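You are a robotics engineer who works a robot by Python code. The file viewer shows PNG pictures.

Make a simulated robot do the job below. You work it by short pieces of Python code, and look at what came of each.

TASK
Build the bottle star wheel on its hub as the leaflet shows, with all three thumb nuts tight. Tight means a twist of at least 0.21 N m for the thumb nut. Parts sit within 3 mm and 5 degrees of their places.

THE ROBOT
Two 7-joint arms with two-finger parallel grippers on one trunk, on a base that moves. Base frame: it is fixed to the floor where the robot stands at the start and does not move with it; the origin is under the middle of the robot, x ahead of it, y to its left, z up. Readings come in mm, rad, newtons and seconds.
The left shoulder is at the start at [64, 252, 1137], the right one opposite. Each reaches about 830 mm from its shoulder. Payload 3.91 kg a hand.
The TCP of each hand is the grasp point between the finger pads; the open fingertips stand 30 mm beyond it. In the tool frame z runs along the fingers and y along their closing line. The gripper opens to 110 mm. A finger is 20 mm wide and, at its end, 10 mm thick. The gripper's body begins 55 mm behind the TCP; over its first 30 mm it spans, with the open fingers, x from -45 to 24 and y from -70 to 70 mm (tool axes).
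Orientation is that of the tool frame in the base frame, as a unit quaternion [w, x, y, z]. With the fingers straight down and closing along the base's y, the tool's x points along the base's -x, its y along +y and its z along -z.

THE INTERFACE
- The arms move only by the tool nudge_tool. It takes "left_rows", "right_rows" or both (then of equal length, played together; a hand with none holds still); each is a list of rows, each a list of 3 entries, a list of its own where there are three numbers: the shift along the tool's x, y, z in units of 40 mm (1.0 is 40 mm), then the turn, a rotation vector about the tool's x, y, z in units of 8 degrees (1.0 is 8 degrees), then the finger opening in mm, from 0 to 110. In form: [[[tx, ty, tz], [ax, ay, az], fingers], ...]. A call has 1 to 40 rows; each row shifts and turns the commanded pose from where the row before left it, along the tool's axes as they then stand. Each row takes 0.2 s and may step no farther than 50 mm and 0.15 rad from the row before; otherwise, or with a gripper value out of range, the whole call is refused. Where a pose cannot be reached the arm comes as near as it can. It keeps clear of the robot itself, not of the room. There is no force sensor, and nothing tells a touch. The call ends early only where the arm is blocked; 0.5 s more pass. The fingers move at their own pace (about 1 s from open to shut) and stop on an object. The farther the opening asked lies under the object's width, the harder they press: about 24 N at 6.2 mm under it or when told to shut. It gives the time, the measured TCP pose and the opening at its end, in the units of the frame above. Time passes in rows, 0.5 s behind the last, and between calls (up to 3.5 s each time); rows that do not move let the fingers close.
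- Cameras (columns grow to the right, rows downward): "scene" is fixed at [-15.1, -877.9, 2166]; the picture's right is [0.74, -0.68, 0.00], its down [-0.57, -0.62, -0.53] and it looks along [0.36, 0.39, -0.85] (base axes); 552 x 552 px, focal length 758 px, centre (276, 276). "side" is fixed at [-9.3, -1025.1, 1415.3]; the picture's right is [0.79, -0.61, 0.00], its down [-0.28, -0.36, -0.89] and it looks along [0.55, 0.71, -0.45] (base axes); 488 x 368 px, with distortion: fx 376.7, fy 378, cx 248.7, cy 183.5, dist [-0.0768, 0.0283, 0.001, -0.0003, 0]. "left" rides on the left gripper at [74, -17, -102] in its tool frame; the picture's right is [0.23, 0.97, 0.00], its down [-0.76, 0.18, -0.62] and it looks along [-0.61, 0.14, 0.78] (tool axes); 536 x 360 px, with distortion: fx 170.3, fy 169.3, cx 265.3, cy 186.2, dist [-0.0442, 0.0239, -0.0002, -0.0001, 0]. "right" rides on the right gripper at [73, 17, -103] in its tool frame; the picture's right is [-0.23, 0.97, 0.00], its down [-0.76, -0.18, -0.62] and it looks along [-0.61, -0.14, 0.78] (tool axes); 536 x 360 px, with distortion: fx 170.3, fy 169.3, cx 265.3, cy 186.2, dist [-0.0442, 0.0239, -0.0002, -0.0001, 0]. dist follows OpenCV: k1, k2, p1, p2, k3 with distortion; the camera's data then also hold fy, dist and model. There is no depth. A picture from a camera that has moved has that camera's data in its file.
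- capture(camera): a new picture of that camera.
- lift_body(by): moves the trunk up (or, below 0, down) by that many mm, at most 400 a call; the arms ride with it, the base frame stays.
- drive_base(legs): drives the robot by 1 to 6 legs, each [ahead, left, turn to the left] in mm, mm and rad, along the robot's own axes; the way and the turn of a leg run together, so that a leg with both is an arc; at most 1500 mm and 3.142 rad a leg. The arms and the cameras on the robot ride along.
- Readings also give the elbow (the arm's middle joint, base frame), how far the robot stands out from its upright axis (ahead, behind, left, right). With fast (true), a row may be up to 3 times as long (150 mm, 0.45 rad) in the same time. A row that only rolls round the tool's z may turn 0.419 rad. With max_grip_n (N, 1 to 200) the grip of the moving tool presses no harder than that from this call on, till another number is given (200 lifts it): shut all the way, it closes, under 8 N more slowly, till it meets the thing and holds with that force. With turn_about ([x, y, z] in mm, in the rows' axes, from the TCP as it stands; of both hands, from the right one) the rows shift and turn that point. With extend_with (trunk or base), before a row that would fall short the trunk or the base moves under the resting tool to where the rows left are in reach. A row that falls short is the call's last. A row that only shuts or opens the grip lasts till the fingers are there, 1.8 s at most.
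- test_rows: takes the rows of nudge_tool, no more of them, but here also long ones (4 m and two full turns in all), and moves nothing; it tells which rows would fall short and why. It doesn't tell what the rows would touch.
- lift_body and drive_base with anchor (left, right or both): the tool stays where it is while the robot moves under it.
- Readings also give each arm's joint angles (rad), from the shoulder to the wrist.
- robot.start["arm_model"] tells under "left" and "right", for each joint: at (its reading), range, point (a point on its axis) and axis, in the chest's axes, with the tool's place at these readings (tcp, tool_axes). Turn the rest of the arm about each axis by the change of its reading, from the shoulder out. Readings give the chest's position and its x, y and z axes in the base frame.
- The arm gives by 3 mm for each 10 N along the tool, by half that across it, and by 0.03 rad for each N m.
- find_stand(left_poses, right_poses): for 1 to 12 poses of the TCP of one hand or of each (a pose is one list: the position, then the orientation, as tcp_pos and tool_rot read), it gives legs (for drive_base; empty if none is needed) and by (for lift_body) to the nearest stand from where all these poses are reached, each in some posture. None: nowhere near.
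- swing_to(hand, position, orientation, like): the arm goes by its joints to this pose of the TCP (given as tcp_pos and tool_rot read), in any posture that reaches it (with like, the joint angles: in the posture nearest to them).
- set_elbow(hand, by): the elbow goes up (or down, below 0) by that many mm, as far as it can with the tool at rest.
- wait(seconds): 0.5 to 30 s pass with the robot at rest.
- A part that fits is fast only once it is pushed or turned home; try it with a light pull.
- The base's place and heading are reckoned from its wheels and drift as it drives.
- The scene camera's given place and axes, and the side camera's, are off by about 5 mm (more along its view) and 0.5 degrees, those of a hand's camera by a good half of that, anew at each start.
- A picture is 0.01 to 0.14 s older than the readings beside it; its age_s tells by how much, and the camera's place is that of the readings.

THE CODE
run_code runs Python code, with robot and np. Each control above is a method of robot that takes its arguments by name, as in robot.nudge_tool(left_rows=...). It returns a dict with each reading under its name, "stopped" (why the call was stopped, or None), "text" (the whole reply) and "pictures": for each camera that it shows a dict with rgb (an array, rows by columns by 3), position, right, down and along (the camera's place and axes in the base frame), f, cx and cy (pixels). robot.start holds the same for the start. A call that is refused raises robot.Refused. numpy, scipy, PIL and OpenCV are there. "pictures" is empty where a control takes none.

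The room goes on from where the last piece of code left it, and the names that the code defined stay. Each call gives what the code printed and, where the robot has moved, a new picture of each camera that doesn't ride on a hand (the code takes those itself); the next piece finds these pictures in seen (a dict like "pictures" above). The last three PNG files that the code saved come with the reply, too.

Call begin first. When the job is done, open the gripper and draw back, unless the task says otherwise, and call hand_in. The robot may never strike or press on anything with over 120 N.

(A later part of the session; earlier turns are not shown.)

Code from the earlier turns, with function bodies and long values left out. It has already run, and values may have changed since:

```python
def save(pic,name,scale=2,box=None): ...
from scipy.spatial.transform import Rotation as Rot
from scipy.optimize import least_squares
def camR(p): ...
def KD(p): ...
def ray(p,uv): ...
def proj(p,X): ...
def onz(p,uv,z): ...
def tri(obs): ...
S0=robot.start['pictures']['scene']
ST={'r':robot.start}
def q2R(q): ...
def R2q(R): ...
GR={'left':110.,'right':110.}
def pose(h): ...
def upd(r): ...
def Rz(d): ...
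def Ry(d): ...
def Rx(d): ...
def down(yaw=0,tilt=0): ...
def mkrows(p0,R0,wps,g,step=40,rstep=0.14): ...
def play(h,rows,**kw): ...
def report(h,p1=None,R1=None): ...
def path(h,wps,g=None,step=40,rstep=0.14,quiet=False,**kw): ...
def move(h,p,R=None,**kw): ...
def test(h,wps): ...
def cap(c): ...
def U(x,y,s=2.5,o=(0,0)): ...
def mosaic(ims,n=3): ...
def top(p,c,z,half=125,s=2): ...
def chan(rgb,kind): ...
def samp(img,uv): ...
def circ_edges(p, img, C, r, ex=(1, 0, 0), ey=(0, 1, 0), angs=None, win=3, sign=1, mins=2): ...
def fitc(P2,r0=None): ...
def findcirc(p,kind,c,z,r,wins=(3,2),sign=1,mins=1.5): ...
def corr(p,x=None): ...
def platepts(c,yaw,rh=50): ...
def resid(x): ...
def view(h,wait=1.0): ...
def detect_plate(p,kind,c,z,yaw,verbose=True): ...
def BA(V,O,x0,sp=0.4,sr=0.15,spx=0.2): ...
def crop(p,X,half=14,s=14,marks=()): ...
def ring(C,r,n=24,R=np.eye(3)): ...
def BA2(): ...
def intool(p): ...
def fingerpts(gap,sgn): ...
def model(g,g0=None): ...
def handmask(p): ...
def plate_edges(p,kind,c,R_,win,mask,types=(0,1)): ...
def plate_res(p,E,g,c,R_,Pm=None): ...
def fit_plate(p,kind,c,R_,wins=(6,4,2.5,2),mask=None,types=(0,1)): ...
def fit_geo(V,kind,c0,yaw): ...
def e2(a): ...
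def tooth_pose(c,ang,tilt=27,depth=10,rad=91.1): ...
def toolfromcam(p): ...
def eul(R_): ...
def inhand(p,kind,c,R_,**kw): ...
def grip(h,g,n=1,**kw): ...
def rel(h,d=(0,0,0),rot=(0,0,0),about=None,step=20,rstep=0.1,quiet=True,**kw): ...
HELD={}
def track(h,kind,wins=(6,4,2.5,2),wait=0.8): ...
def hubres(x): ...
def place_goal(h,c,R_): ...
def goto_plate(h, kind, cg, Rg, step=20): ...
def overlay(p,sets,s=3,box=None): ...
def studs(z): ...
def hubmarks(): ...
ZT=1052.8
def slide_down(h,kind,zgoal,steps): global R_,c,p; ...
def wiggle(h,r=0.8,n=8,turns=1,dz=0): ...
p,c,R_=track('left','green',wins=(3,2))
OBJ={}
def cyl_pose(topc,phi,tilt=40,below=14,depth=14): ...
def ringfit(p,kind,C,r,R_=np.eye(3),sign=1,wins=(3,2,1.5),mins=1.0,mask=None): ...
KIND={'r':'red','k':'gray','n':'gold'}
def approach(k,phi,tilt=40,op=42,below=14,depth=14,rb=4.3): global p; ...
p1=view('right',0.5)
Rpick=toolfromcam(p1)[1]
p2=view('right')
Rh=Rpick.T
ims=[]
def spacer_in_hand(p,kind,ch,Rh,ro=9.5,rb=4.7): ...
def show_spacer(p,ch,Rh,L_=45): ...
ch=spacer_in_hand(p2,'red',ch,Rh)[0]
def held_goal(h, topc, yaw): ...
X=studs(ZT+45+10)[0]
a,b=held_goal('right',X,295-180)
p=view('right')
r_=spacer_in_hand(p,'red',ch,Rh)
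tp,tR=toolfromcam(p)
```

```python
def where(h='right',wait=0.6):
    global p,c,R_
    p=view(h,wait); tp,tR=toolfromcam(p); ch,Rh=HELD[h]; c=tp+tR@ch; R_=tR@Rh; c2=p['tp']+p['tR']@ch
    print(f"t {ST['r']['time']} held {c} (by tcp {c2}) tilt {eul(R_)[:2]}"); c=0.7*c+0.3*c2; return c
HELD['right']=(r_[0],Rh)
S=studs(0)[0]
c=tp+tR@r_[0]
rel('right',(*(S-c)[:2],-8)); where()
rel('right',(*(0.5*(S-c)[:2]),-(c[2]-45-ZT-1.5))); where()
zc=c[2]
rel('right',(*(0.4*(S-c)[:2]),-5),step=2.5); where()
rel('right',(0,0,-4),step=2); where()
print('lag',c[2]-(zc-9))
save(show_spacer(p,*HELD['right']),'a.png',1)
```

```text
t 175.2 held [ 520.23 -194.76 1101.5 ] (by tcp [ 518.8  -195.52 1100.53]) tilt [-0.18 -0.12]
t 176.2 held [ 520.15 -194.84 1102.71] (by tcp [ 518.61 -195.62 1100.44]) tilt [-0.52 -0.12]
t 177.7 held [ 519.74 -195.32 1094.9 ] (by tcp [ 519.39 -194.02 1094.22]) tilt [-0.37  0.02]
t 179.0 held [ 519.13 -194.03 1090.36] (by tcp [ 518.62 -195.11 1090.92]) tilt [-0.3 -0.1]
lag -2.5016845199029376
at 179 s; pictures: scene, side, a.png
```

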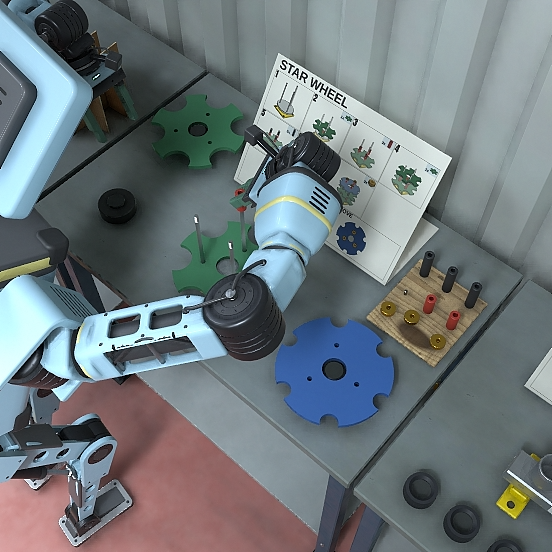

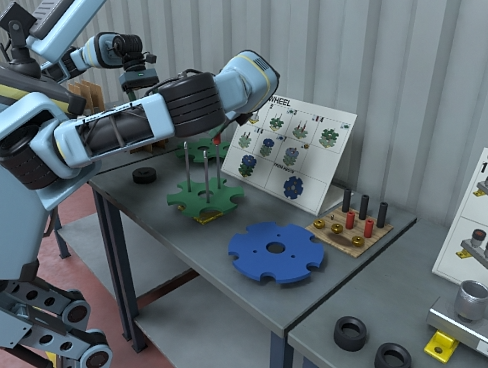

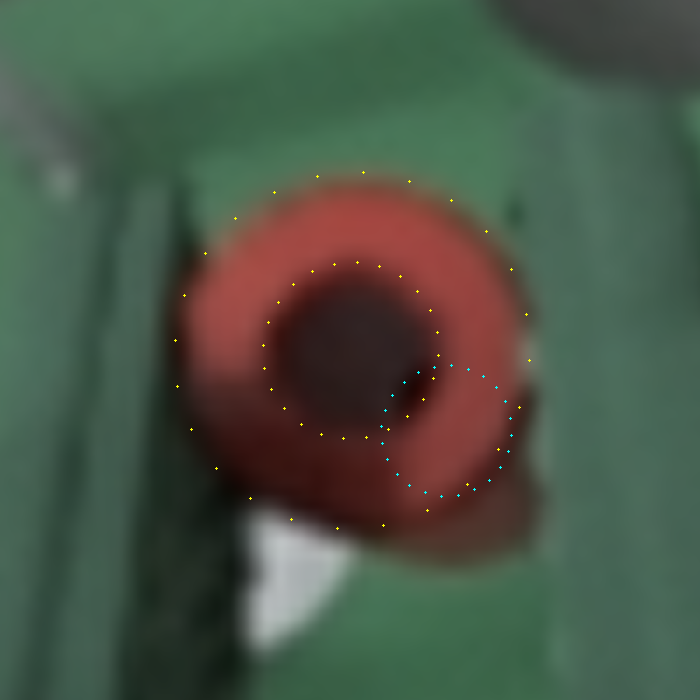

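```python
def descend(S,L_,zseat,h='right'):
    zexp=c[2]
    while True:
        bot=zexp-L_; rem=bot-zseat
        if rem<0.3: return True
        dz=5 if bot>1028 else (12 if bot>1010 else 25)
        if rem>4.5: dz=min(dz,rem-3)
        else: dz=rem
        r=rel(h,(*(0.3*(S-c)[:2]),-dz),step=3 if dz<=5 else 6); zexp-=dz; where(h,0.5)
        if r['stopped']: return False
        if c[2]-zexp>2.6 and zexp-L_-zseat>1:
            print('lag',c[2]-zexp); wiggle(h,0.9); where(h,0.5)
            if c[2]-zexp>2.6: print('still lag'); return False
        else: zexp+=0.3*(c[2]-zexp) if rem-dz>1 else 0
ok=descend(S,45,901)
print(ok); report('right'); save(p,'a.png',2.5)
```

```text
t 180.3 held [ 519.6  -193.22 1084.68] (by tcp [ 520.3  -196.31 1084.39]) tilt [-0.25 -0.12]
t 181.6 held [ 519.89 -195.23 1082.4 ] (by tcp [ 520.41 -195.21 1081.61]) tilt [-0.43 -0.01]
t 182.7 held [ 519.11 -195.15 1075.72] (by tcp [ 519.5  -195.12 1076.54]) tilt [-0.37 -0.02]
t 183.9 held [ 519.72 -194.64 1070.98] (by tcp [ 518.7  -194.22 1071.43]) tilt [-0.31 -0.15]
t 185.4 held [ 519.93 -194.12 1058.94] (by tcp [ 521.11 -194.71 1058.9 ]) tilt [-0.34 -0.07]
t 186.8 held [ 518.97 -194.56 1046.79] (by tcp [ 519.91 -193.81 1046.4 ]) tilt [-0.17 -0.06]
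t 188.6 held [ 520.36 -195.28 1021.31] (by tcp [ 519.31 -194.22 1021.62]) tilt [-0.12 -0.1 ]
t 190.4 held [ 520.28 -194.09  997.26] (by tcp [ 519.94 -195.2   996.6 ]) tilt [-0.31 -0.09]
t 192.3 held [ 521.31 -194.    972.1 ] (by tcp [ 519.11 -195.12  971.22]) tilt [-0.29 -0.21]
t 193.9 held [ 520.12 -194.14  949.44] (by tcp [ 521.23 -195.52  950.06]) tilt [-0.23 -0.27]
t 195.0 held [ 520.02 -194.19  949.44] (by tcp [ 521.15 -195.51  949.95]) tilt [-0.3  -0.31]
True
right tcp [ 525.  -205.1  948.4] gap 18.7 q [-0.86  2.37  1.06  1.47 -0.61  1.2  -1.64]
at 195 s; pictures: scene, side, a.png
```

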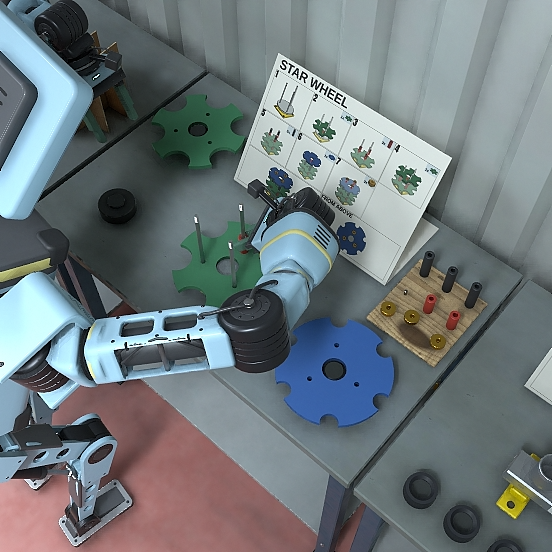

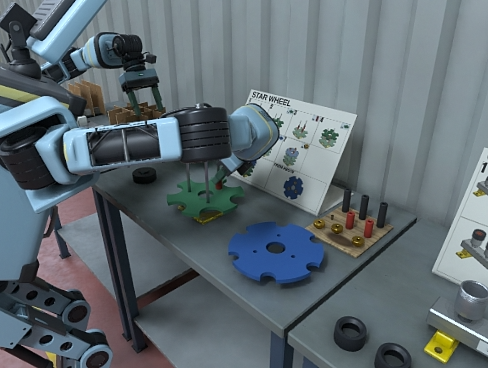

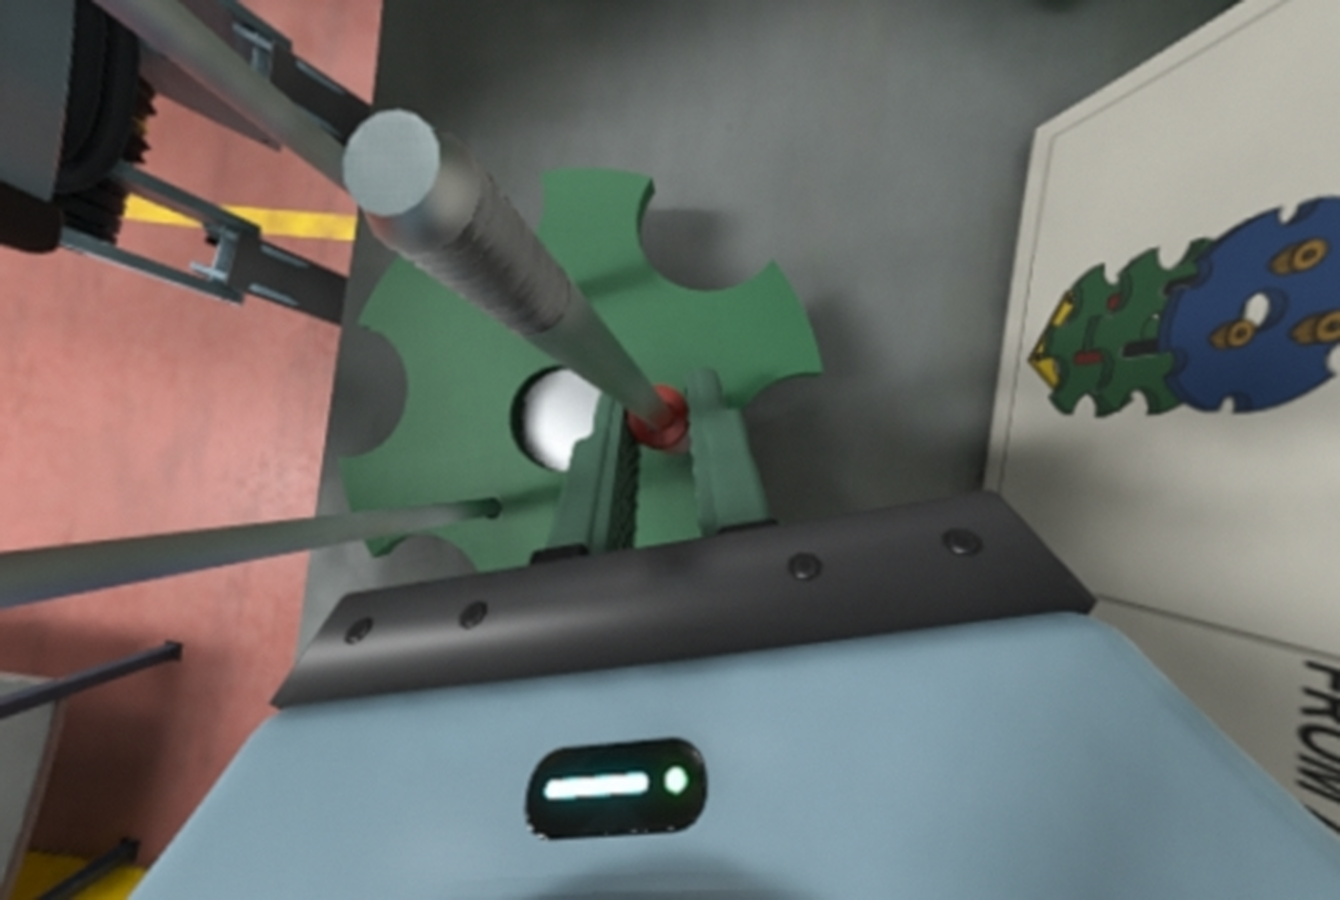

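```python
def release(h='right',op=40,back=45,up=130):
    rel(h,(0,0,1.5)); grip(h,op); tp,tR=pose(h)
    out=-tR[:,2].copy(); out[2]=0; out/=np.linalg.norm(out)
    path(h,[(tp+back*out+[0,0,30],tR),(tp+back*out+[0,0,30+up],tR)],step=20,quiet=True)
release()
def pick_spacer(k,phi,tilt=40,via=True):
    global p,c
    kind='red' if k[0]=='r' else 'gray'
    if via: path('right',[((560,-420,1130),down(215,40)),((630,-500,1040),down(phi,tilt))],g=42,quiet=True)
    gp,gR=cyl_pose(OBJ[k],phi,tilt)
    move('right',gp+[0,0,42],gR,g=42); p=view('right')
    f=ringfit(corr(p),'gray',OBJ[k],4.5); print('top',f,OBJ[k])
    if f and np.linalg.norm(f[0]-OBJ[k])<3.5: OBJ[k]=0.5*(OBJ[k]+f[0])
    gp,gR=cyl_pose(OBJ[k],phi,tilt); tp,tR=toolfromcam(p)
    rel('right',gp-tp,np.degrees(Rot.from_matrix(gR@tR.T).as_rotvec()),step=12); p=view('right')
    tp,tR=toolfromcam(p); ch=tR.T@(OBJ[k]-tp); r_=spacer_in_hand(p,kind,ch,tR.T); print('before grip',r_)
    HELD['right']=(ch,tR.T); return r_
r_=pick_spacer('r1',180)
save(show_spacer(p,r_[0],HELD['right'][1],48),'a.png',1)
```

```text
gap 39.8
right tcp [ 698.7 -525.1  948.1] gap 41.7 q [-0.83  2.24  0.83  1.05 -1.15  0.54  0.01] err [-0.96  1.4   0.38] rot [ 0.15  0.23 -0.07]
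top (array([ 710.18, -526.9 ,  909.  ]), np.float64(4.38), np.float64(0.31), 36) [ 708.66 -526.5   909.  ]
before grip (array([9.83, 0.06, 4.13]), array([9.19, 4.95]), [33, 30], np.float64(0.13396825595920703))
at 206 s; pictures: scene, side, a.png
```

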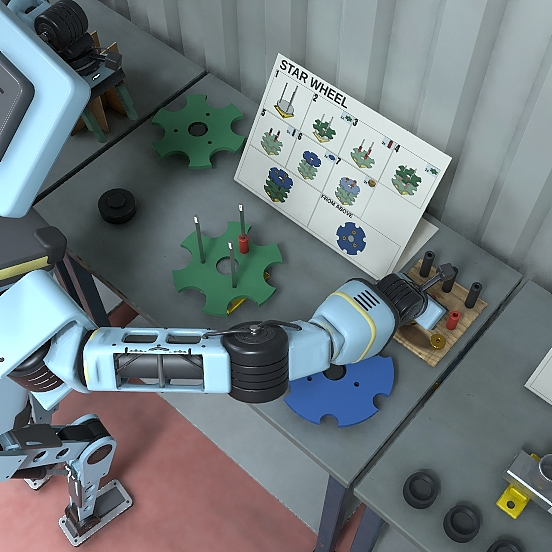

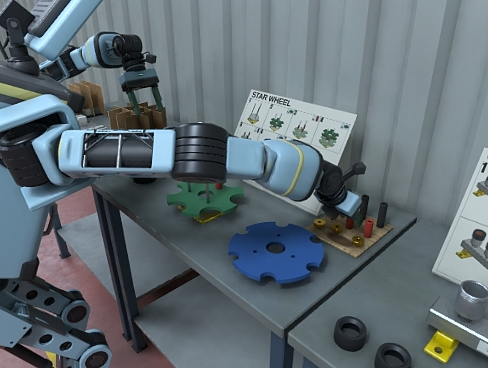

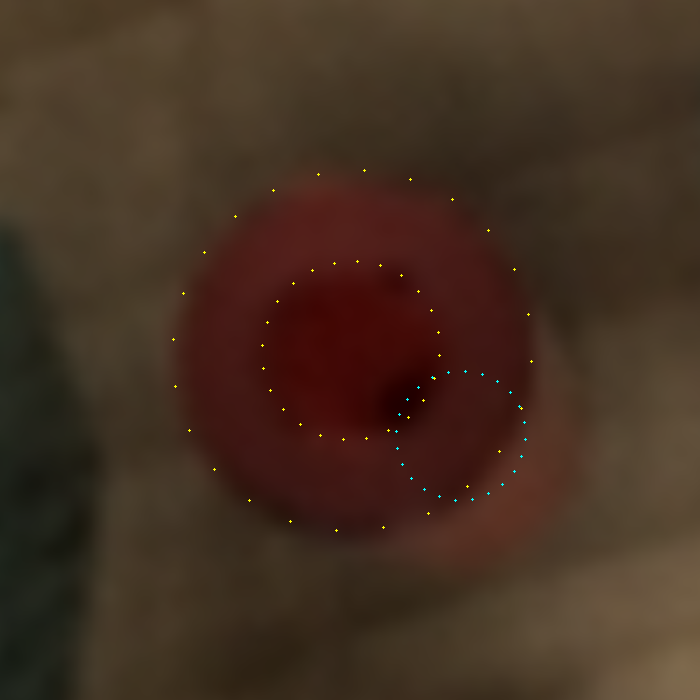

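```python
def take_and_hover(kind,L_,j,phi,phi0,ch):
    global p,c,S
    grip('right',26); grip('right',0)
    p1=view('right',0.5); Rh=toolfromcam(p1)[1].T
    # pads make the spacer square to the closing line
    z=Rh[:,2].copy(); z[1]=0; z/=np.linalg.norm(z); dR=Rot.align_vectors([z],[Rh[:,2]])[0].as_matrix(); Rh=dR@Rh
    rel('right',(0,0,28),step=6); rel('right',(-40,0,75)); 
    HELD['right']=(ch,Rh); S=studs(0)[j]
    a,b=held_goal('right',studs(ZT+L_+9)[j],phi-phi0)
    zt=a[2]+22
    path('right',[((580,-460,zt-10),Rz(0.3*(phi-phi0))@pose('right')[1]),((a[0]+(10 if j==0 else 0),min(a[1],-200)-100,zt),Rz(-0.2*(phi-phi0))@b),((a[0],a[1],zt),b),(a,b)])
    p=view('right'); r_=spacer_in_hand(p,kind,ch,Rh); print(r_); HELD['right']=(r_[0],Rh)
    where(wait=0); print('stud',S)
    save(show_spacer(p,r_[0],Rh,L_),'a.png',1); save(overlay(corr(p),hubmarks()[:3],4,(100,20,430,240)),'b.png',1)
take_and_hover('red',48,1,200,180,r_[0])
```

```text
gap 25.7
gap 18.7
right tcp [ 429.4 -161.3 1107.4] gap 18.6 q [-0.06  2.33  0.89  2.43 -1.71  0.89  1.29] err [-1.42  1.48  0.75] rot [ 0.26 -0.16 -0.06]
(array([9.69, 0.71, 4.01]), array([9.26, 5.06]), [34, 23], np.float64(0.11157848151940541))
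t 215.1 held [ 440.29 -159.22 1111.72] (by tcp [ 438.83 -158.38 1110.4 ]) tilt [ 0.18 -0.34]
stud [ 440.41 -159.35    0.  ]
at 215 s; pictures: scene, side, a.png, b.png
```

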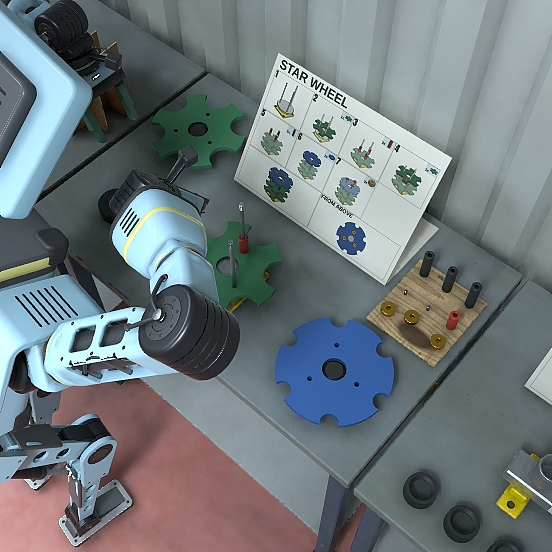

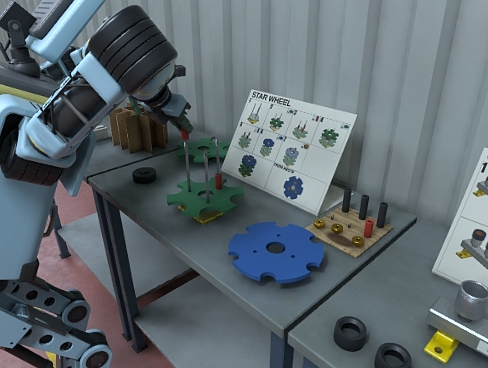

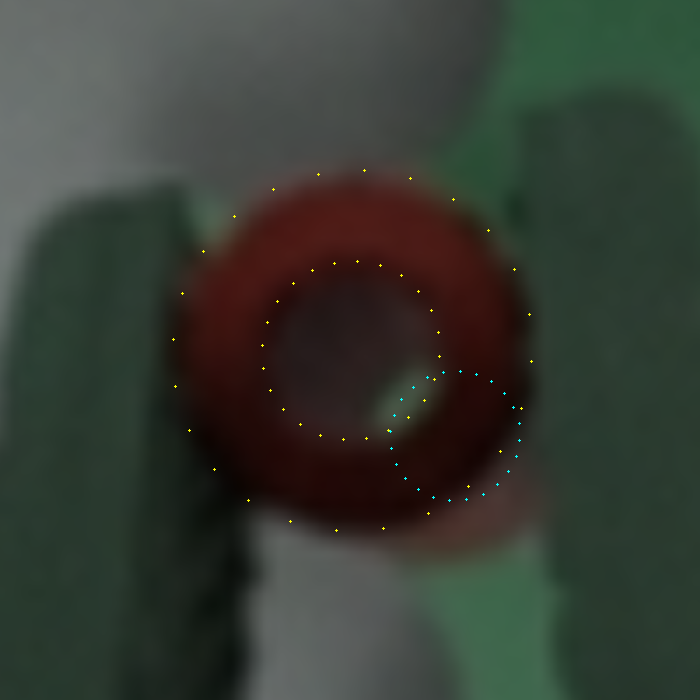

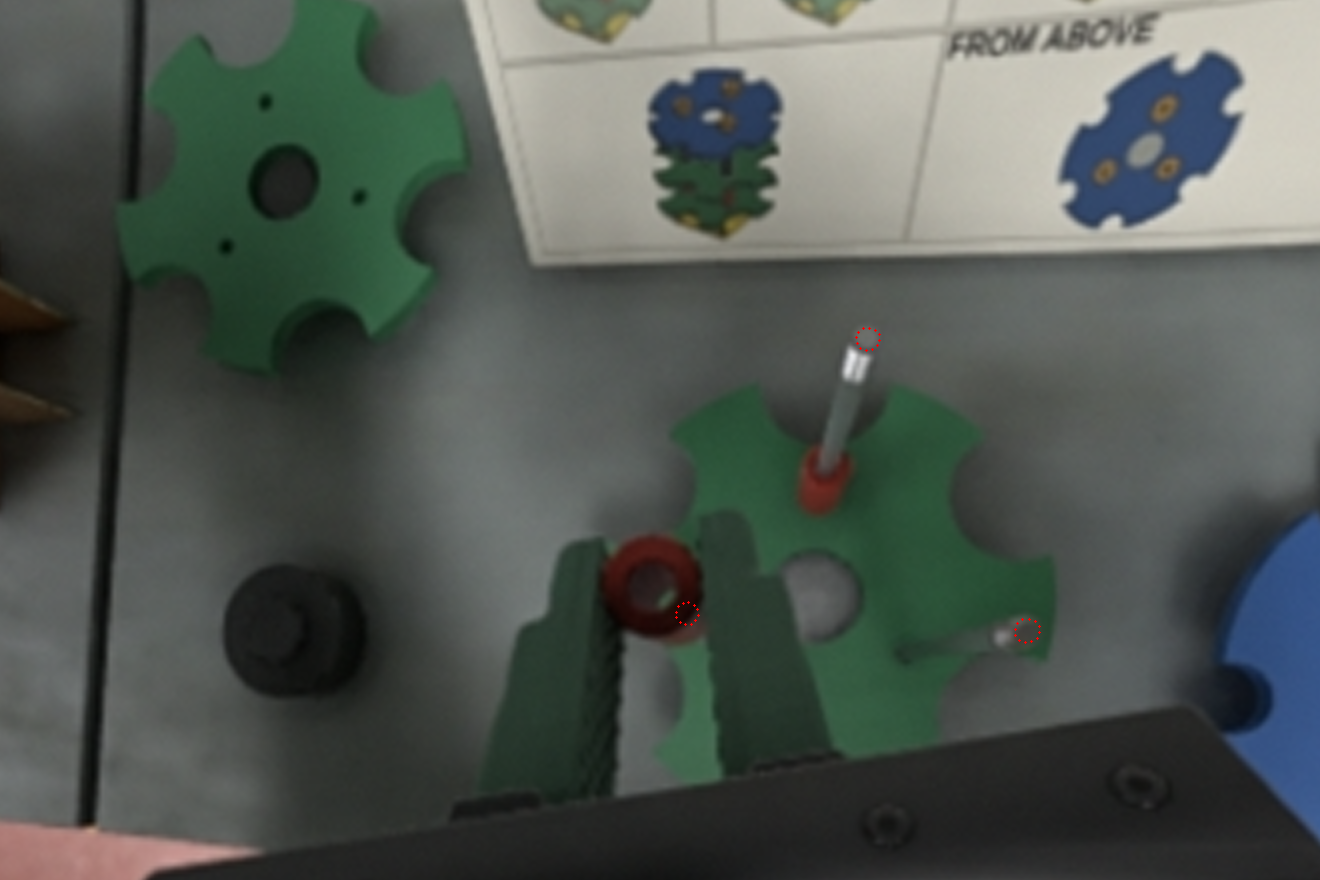

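```python
def thread_on(L_,off=(0,0,0)):
    T=S+np.array(off)
    rel('right',(*(T-c)[:2],-(c[2]-L_-ZT-3))); where()
    zc=c[2]
    rel('right',(*(0.5*(T-c)[:2]),-(c[2]-L_-ZT+3.5)),step=2); where()
    if c[2]-L_>ZT-1.8:
        print('on the tip; wiggle'); wiggle('right',1.0); where()
        if c[2]-L_>ZT-1.8: wiggle('right',1.9,n=12); where()
        if c[2]-L_>ZT-1.8: return False
    return True
ok=thread_on(48,0.6*e2(200))
if ok: ok=descend(S,48,901)
print(ok); report('right'); save(p,'a.png',2.5)
```

```text
t 216.4 held [ 441.39 -161.16 1102.65] (by tcp [ 438.73 -160.68 1103.2 ]) tilt [ 0.3  -0.34]
t 218.0 held [ 441.09 -160.12 1098.45] (by tcp [ 439.83 -159.68 1097.5 ]) tilt [ 0.27 -0.37]
t 219.4 held [ 440.07 -160.05 1093.22] (by tcp [ 438.93 -160.68 1091.8 ]) tilt [ 0.22 -0.3 ]
t 220.7 held [ 440.81 -160.15 1088.5 ] (by tcp [ 440.53 -159.28 1086.7 ]) tilt [ 0.16 -0.31]
t 221.7 held [ 440.79 -159.49 1083.38] (by tcp [ 439.33 -159.28 1082.7 ]) tilt [ 0.07 -0.32]
t 223.1 held [ 440.8  -159.21 1078.64] (by tcp [ 438.73 -160.18 1077.4 ]) tilt [ 0.09 -0.2 ]
t 224.4 held [ 440.3  -159.93 1071.92] (by tcp [ 440.02 -159.88 1071.52]) tilt [ 0.23 -0.32]
t 225.7 held [ 440.11 -158.58 1061.33] (by tcp [ 439.63 -158.67 1060.48]) tilt [ 0.14 -0.12]
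t 227.3 held [ 440.53 -159.27 1049.19] (by tcp [ 439.33 -159.25 1047.77]) tilt [ 0.05 -0.1 ]
t 229.1 held [ 441.35 -158.62 1024.95] (by tcp [ 440.33 -159.67 1022.88]) tilt [ 0.1  -0.21]
t 230.9 held [ 440.4  -160.64  999.96] (by tcp [ 439.33 -159.77  999.28]) tilt [ 0.12 -0.21]
t 232.8 held [ 439.18 -159.38  974.43] (by tcp [ 440.44 -158.77  973.26]) tilt [ 0.11 -0.16]
t 234.3 held [ 439.73 -158.99  952.14] (by tcp [ 439.43 -159.37  951.28]) tilt [ 0.03 -0.25]
t 235.2 held [ 439.94 -158.34  951.57] (by tcp [ 440.23 -159.05  949.18]) tilt [ 0.09 -0.28]
True
right tcp [ 430.6 -161.8  946. ] gap 18.6 q [-0.58  2.35  0.82  2.5  -2.46  0.99  1.69]
at 235 s; pictures: scene, side, a.png
```

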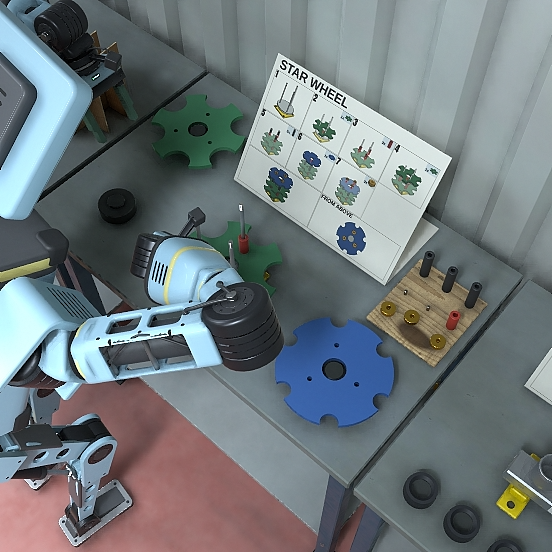

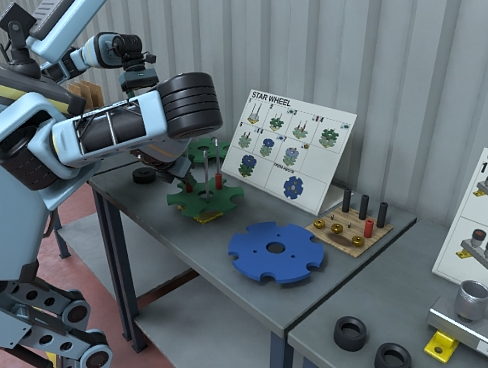

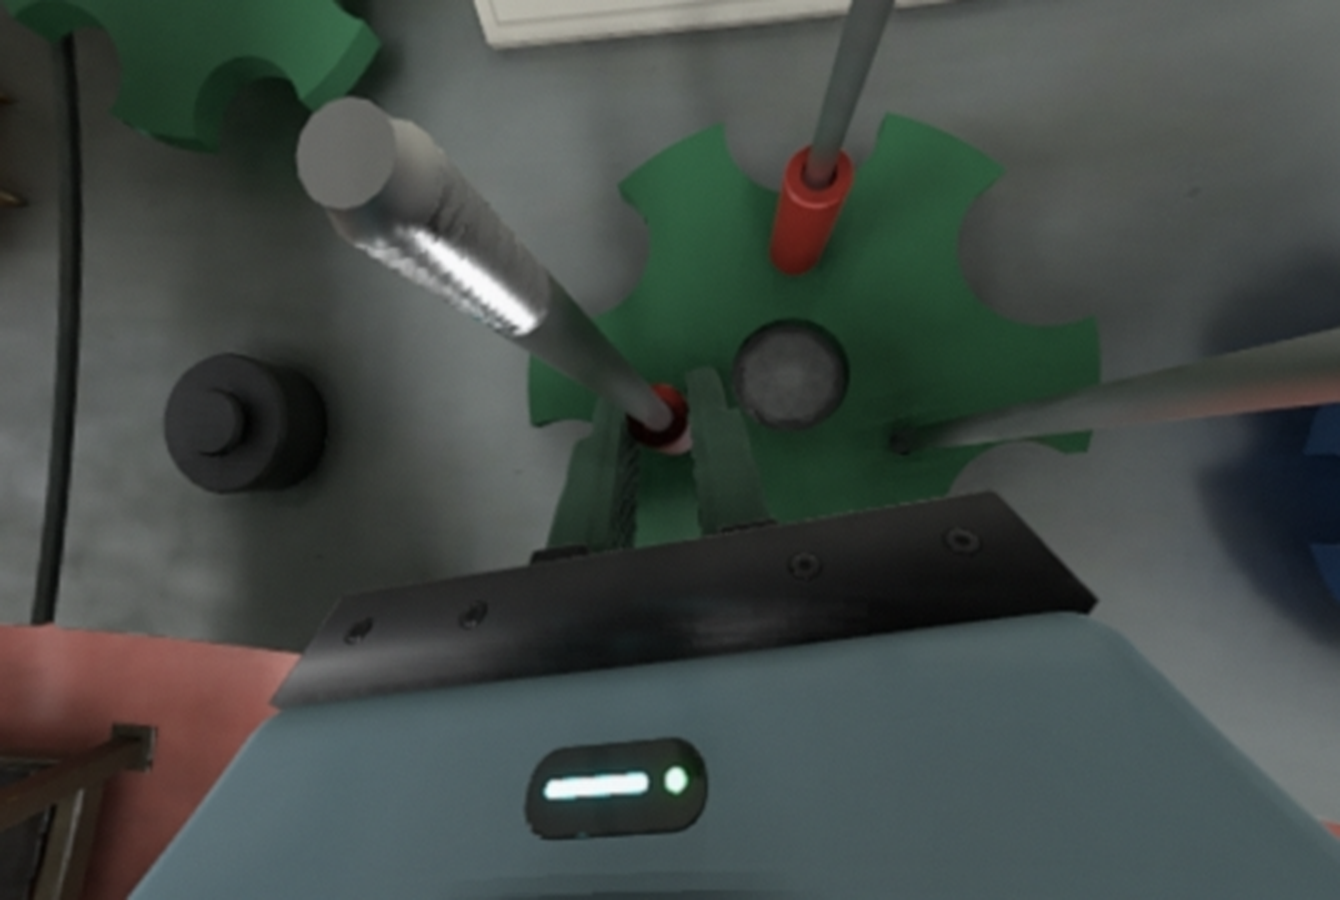

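```python
release(back=12,up=150); report('right')
path('right',[((450,-330,1135),down(205,40))],quiet=True)
r_=pick_spacer('r2',178)
if abs(r_[0][1])<2.5 and r_[3]<0.3:
    take_and_hover('red',48,2,235,178,r_[0])
else: save(show_spacer(p,r_[0],HELD['right'][1],48),'a.png',1)
```

```text
gap 39.9
right tcp [ 427.7 -162.9  956.3] gap 39.9 q [-0.55  2.34  0.82  2.51 -2.42  0.98  1.67]
STOPPED: stopped in row 3 (right hand): the arm was blocked; the commanded pose is now the measured one
STOPPED: stopped in row 3 (right hand): the arm was blocked; the commanded pose is now the measured one
STOPPED: stopped in row 3 (right hand): the arm was blocked; the commanded pose is now the measured one
right tcp [ 434.8 -190.6  984. ] gap 55.9 q [-0.36  2.15  0.71  2.47 -2.16  0.73  1.26] err [-271.65  388.89   36.28] rot [ 3.28  1.92 29.3 ]
top None [ 715.45 -579.8   909.  ]
STOPPED: stopped in row 4 (right hand): the arm was blocked; the commanded pose is now the measured one
before grip (array([ 25.33, 486.22,  64.16]), array([9.5, 4.7]), [0, 0], np.float64(0.0))
at 244 s; pictures: scene, side, a.png
```

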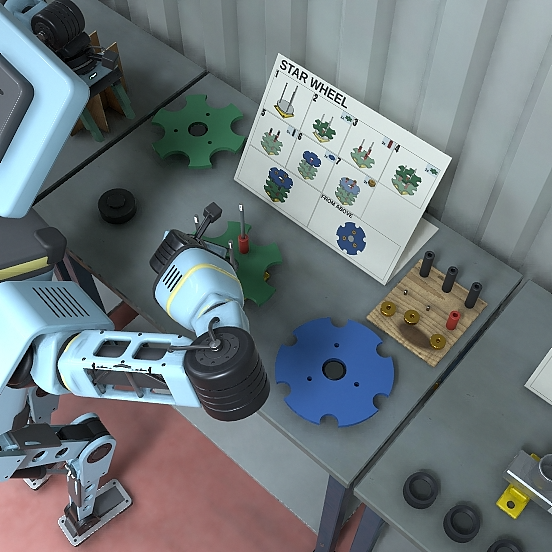

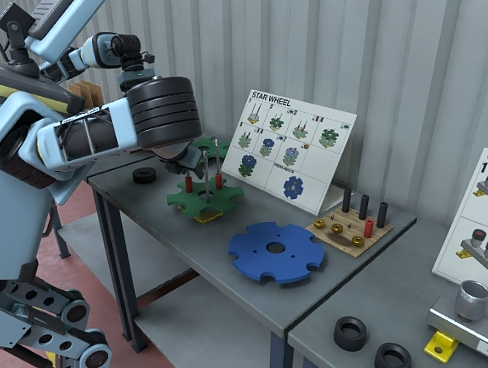

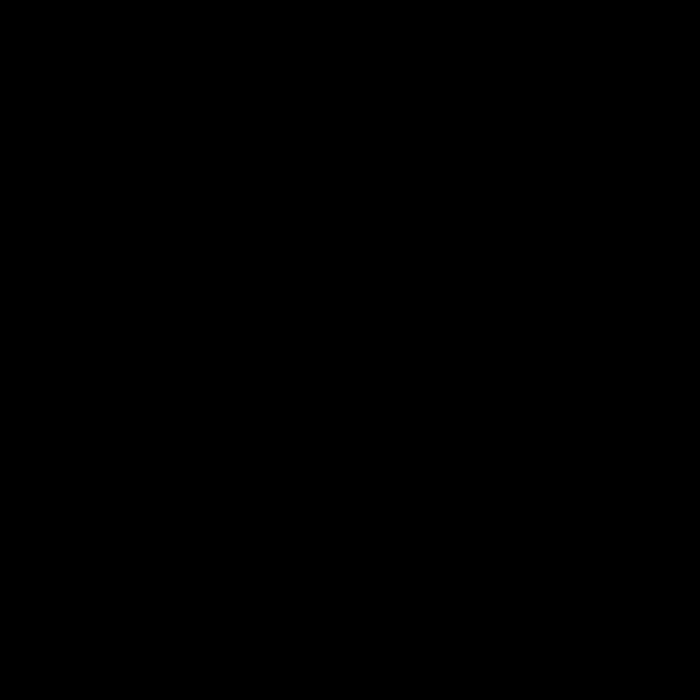

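```python
print(ST['r']['text'])
p=view('right'); report('right')
save(overlay(corr(p),hubmarks()[:3]+[(ring(x,9.5,16),(255,255,0)) for x in studs(949)]+[(ring([469.6,-199.7,901],110,120),(0,255,255))],2),'a.png',1)
save(seen['side'],'b.png',6,(130,110,270,240))
class Short(Exception): pass
def path(h,wps,g=None,step=40,rstep=0.14,quiet=False,tol=7,**kw):
    if g is not None: GR[h]=g
    p0,R0=pose(h); rows=mkrows(p0,R0,wps,GR[h],step,rstep)
    for i in range(0,len(rows),40):
        r=upd(robot.nudge_tool(**{h+'_rows':rows[i:i+40]},**kw))
        if r.get('stopped') or 'short' in r['text']:
            print(r['text']); raise Short()
    p1,R1=pose(h)
    if np.linalg.norm(p1-np.array(wps[-1][0]))>tol or np.linalg.norm(Rot.from_matrix(R1@wps[-1][1].T).as_rotvec())>0.06:
        report(h,*wps[-1]); print(r['text']); raise Short()
    if not quiet: report(h,*wps[-1])
    return r
```

```text
time: 243.8
left_tcp_pos: [447.6, 106.1, 1101.8]
left_tool_rot: [0.155, 0.725, -0.649, 0.173]
left_finger_gap: 69.9
left_joint angles: [2.258, 0.757, -1.415, 1.96, -1.199, 1.332, -0.222]
left_elbow: [315.1, 462.3, 1198.9]
right_tcp_pos: [432.1, -185.6, 984.1]
right_tool_rot: [-0.122, 0.915, 0.219, 0.316]
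right_finger_gap: 45.1
right_joint angles: [-0.365, 2.143, 0.712, 2.468, -2.164, 0.707, 1.25]
right_elbow: [223.7, -518.9, 1249.5]
trunk travel left (down, up): [-399.0, 115.0]
robot x, y, heading: [-3.2, 5.5, 0.008]
stands out: [505.0, 292.0, 528.0, 594.0]
chest position: [43.9, 4.0, 1144.7]
chest axes: [[0.8923, 0.0038, -0.4514], [-0.005, 1.0, -0.0013], [0.4514, 0.0034, 0.8923]]
right tcp [ 432.1 -185.6  984.1] gap 45.0 q [-0.36  2.14  0.71  2.47 -2.16  0.71  1.25]
at 245 s; pictures: scene, side, a.png, b.png
```

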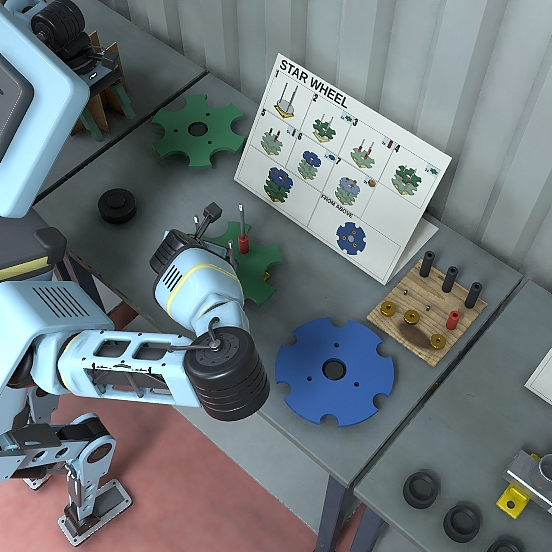

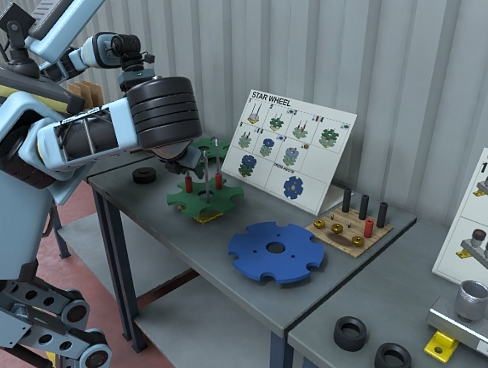

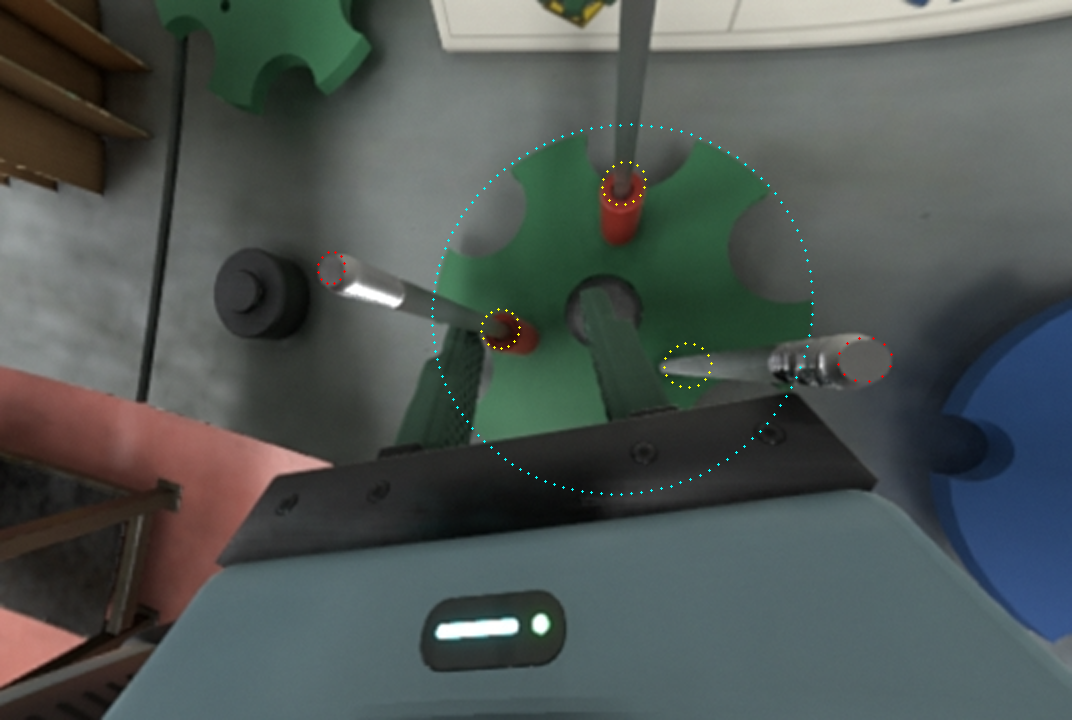

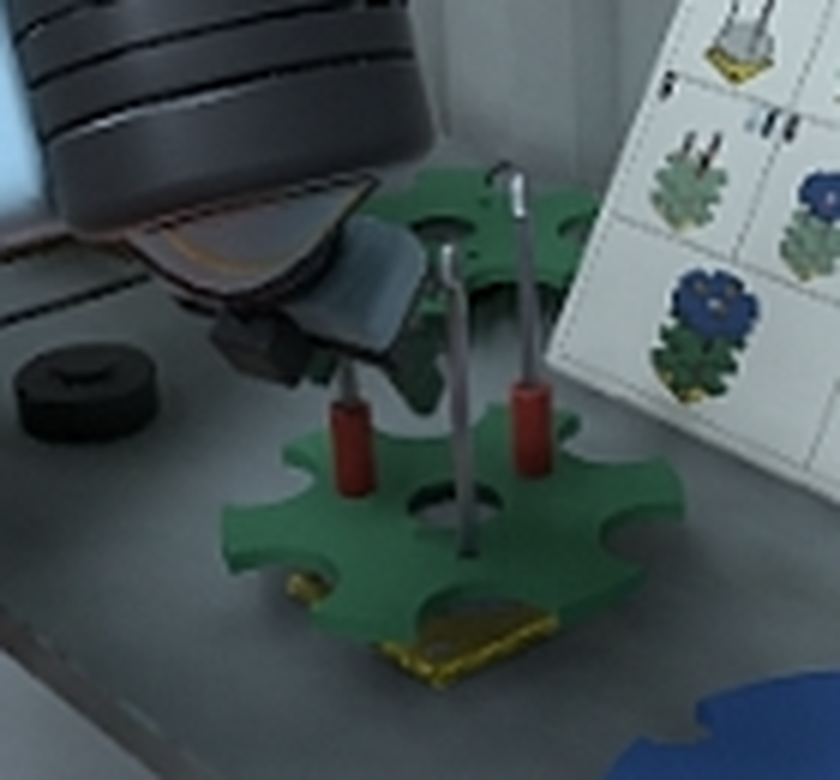

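```python
tp,tR=pose('right'); print('B in tool',tR.T@(np.r_[studs(0)[1][:2],tp[2]]-tp),'C',tR.T@(np.r_[studs(0)[2][:2],tp[2]+50]-tp))
side=-tR[:,1]
w=[(tp+8*side+[2,0,0],tR),(tp+8*side+[2,0,150],tR)]
p0,R0=pose('right'); t=robot.test_rows(right_rows=mkrows(p0,R0,w,46,step=12)); print(t['text'])
if 'every row' in t['text']:
    path('right',w[:1],g=46,step=4); path('right',w[1:],step=12)
p=view('right'); save(overlay(corr(p),hubmarks()[:3]+[(ring([469.6,-199.7,901],110,120),(0,255,255))],3),'a.png',1)
print(ST['r']['robot x, y, heading'])
```

```text
B in tool [ 14.35 -18.98  13.86] C [ 24.44  56.41 -51.07]
every row is in reach
right tcp [ 434.5 -183.7  982. ] gap 45.9 q [-0.38  2.16  0.73  2.47 -2.19  0.74  1.3 ] err [ 4.22 -5.09 -2.78] rot [-0.61 -0.36 -1.26]
time: 245.7
left_tcp_pos: [448.6, 104.5, 1103.2]
left_tool_rot: [0.155, 0.725, -0.649, 0.172]
left_finger_gap: 69.9
left_joint angles: [2.258, 0.757, -1.415, 1.96, -1.199, 1.332, -0.222]
left_elbow: [315.1, 462.3, 1198.9]
right_tcp_pos: [434.5, -183.7, 982.0]
right_tool_rot: [-0.113, 0.917, 0.211, 0.319]
right_finger_gap: 45.9
right_joint angles: [-0.382, 2.164, 0.731, 2.473, -2.192, 0.738, 1.3]
right_elbow: [233.5, -511.6, 1252.5]
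right joints allow a turn about the tool's z of: [1.92, -4.887]
trunk travel left (down, up): [-399.0, 115.0]
robot x, y, heading: [-3.2, 5.4, 0.008]
stands out: [505.0, 292.0, 526.0, 592.0]
chest position: [43.8, 1.7, 1145.3]
chest axes: [[0.8921, 0.0044, -0.4519], [-0.0049, 1.0, 0.0001], [0.4519, 0.0021, 0.8921]]
Traceback (most recent call last):
  File "code38", line 7, in <module>
    path('right',w[:1],g=46,step=4); path('right',w[1:],step=12)
    ~~~~^^^^^^^^^^^^^^^^^^^^^^^^^^^
  File "code37", line 16, in path
    report(h,*wps[-1]); print(r['text']); raise Short()
                                          ^^^^^^^^^^^^^
Short
at 246 s; pictures: scene, side
```

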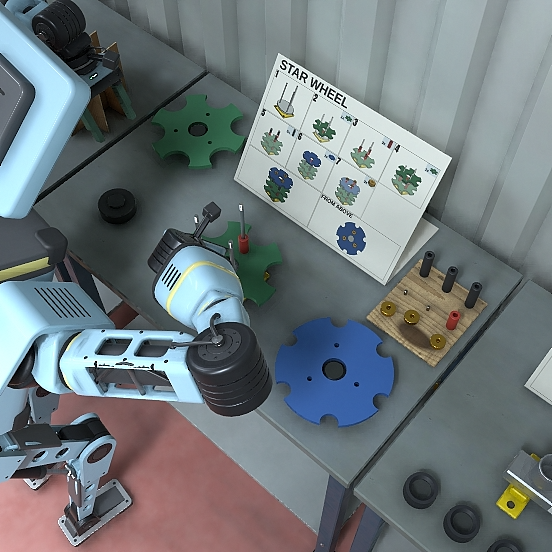

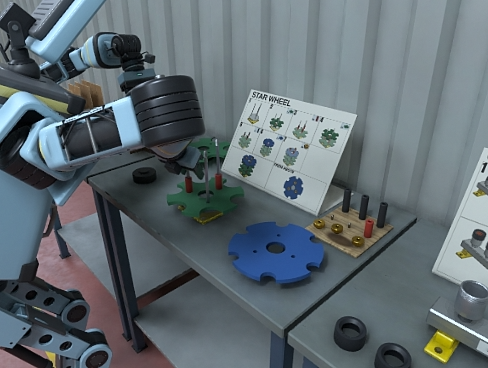

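```python
def studs_in_tool(h='right'):
    tp,tR=pose(h); out=-tR[:,2].copy(); out[2]=0; out/=np.linalg.norm(out)
    for k,X in zip('ABC',studs(0)): d=X-tp; print(k,'outward',round(d@out,1),'tool y',round(d[:2]@tR[:2,1],1))
tp,tR=pose('right'); studs_in_tool()
path('right',[(tp-10*tR[:,1],tR)],step=4,tol=9); studs_in_tool()
tp,tR=pose('right')
w=[(tp+[0,0,150],tR)]
t=robot.test_rows(right_rows=mkrows(tp,tR,w,46,step=12)); print(t['text'])
if 'every row' in t['text']: path('right',w,step=12)
p=view('right'); save(overlay(corr(p),hubmarks()[:3]+[(ring([469.6,-199.7,901],110,120),(0,255,255))],3),'a.png',1)
print(ST['r']['robot x, y, heading'])
```

```text
A outward -65.9 tool y 48.7
B outward -18.1 tool y -18.8
C outward 20.5 tool y 61.6
right tcp [ 430.1 -173.9  982.1] gap 45.9 q [-0.39  2.19  0.75  2.48 -2.2   0.75  1.34] err [ 0.19  0.95 -0.63] rot [-0.08  0.46  0.27]
A outward -63.8 tool y 59.6
B outward -16.6 tool y -8.1
C outward 22.7 tool y 72.2
every row is in reach
right tcp [ 428.8 -173.9 1131.5] gap 45.9 q [ 0.    2.19  0.88  2.36 -1.44  0.85  0.9 ] err [-1.3  0.  -0.6] rot [0. 0. 0.]
[-3.2, 5.5, 0.008]
at 251 s; pictures: scene, side, a.png
```

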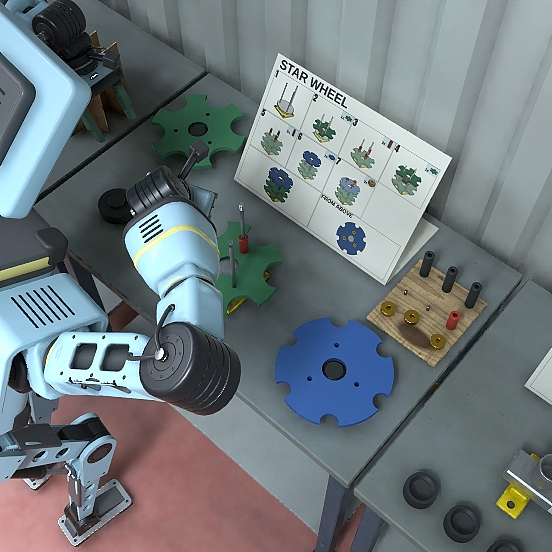

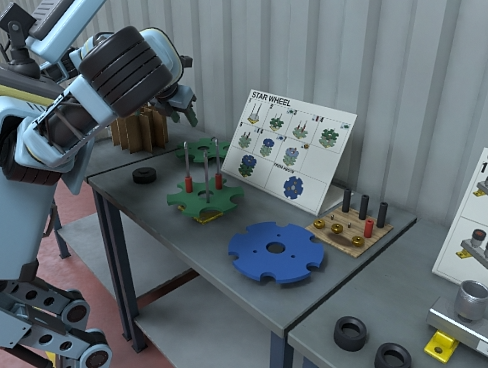

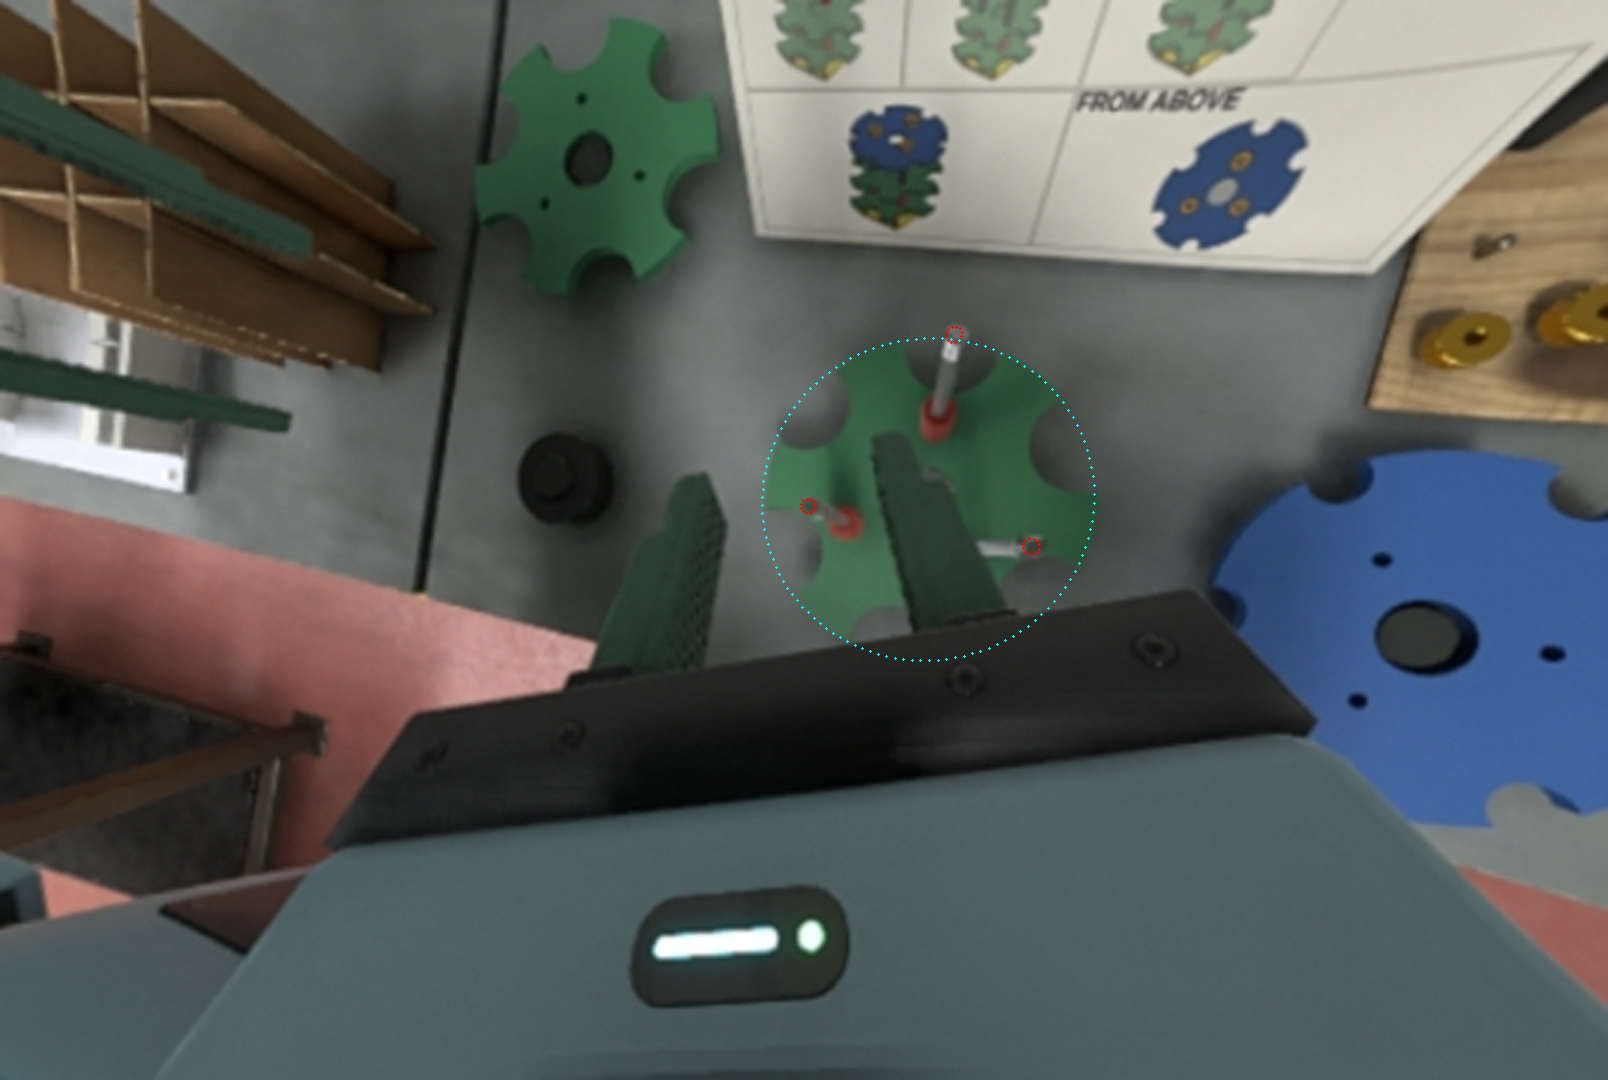

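```python
_path=path
def path(h,wps,g=None,step=40,rstep=0.14,check=True,**kw):
    if check:
        p0,R0=pose(h); rows=mkrows(p0,R0,wps,GR[h] if g is None else g,step,rstep)
        if len(rows)>40: rows=mkrows(p0,R0,wps,GR[h] if g is None else g,step*3,rstep*3)
        t=robot.test_rows(**{h+'_rows':rows[:40]})
        if 'every row' not in t['text']: print(t['text']); raise Short()
    return _path(h,wps,g=g,step=step,rstep=rstep,**kw)
ests=[]
for pp,RR in [((440,-260,1110),down(230,20)),((470,-290,1105),down(270,25))]:
    move('right',pp,RR,g=110); p=view('right'); f=fit_plate(corr(p),'green',[469.6,-199.7,901],Rz(6)); print(f[0],eul(f[1]),f[2])
    f=fit_plate(corr(p),'green',[675,140,889],Rz(6))
save(overlay(corr(p),hubmarks()[:3],5,(150,10,380,200)),'a.png',1)
move('right',(520,-430,1130),down(215,40))
sc=cap('scene')
save(np.hstack([S0['rgb'][190:320,180:280],sc['rgb'][190:320,180:280]]),'b.png',7)
```

```text
right tcp [ 441.7 -258.9 1110.6] gap 109.7 q [-0.09  2.09  0.86  2.08 -1.06  1.2  -0.02] err [1.7 1.1 0.6] rot [0.1  0.31 0.53]
[ 469.88 -199.53  903.58] [-2.26  0.47  6.5 ] (178, 0.29)
numpy/_core/fromnumeric.py:3860: RuntimeWarning: Mean of empty slice.
  return _methods._mean(a, axis=axis, dtype=dtype,
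numpy/_core/_methods.py:144: RuntimeWarning: invalid value encountered in scalar divide
  ret = ret.dtype.type(ret / rcount)
right tcp [ 470.7 -290.5 1105.1] gap 109.7 q [-0.29  2.08  0.96  1.8  -0.84  1.35 -0.98] err [ 0.7 -0.5  0.1] rot [-0.17 -0.14 -0.11]
[ 471.22 -200.68  903.71] [-2.31 -0.24  6.17] (174, 0.27)
right tcp [ 518.6 -431.  1129.5] gap 109.7 q [-0.09  1.76  0.85  1.75 -1.16  1.13 -0.3 ] err [-1.4 -1.  -0.5] rot [ 0.21 -0.3   0.09]
at 257 s; pictures: scene, side, a.png, b.png
```

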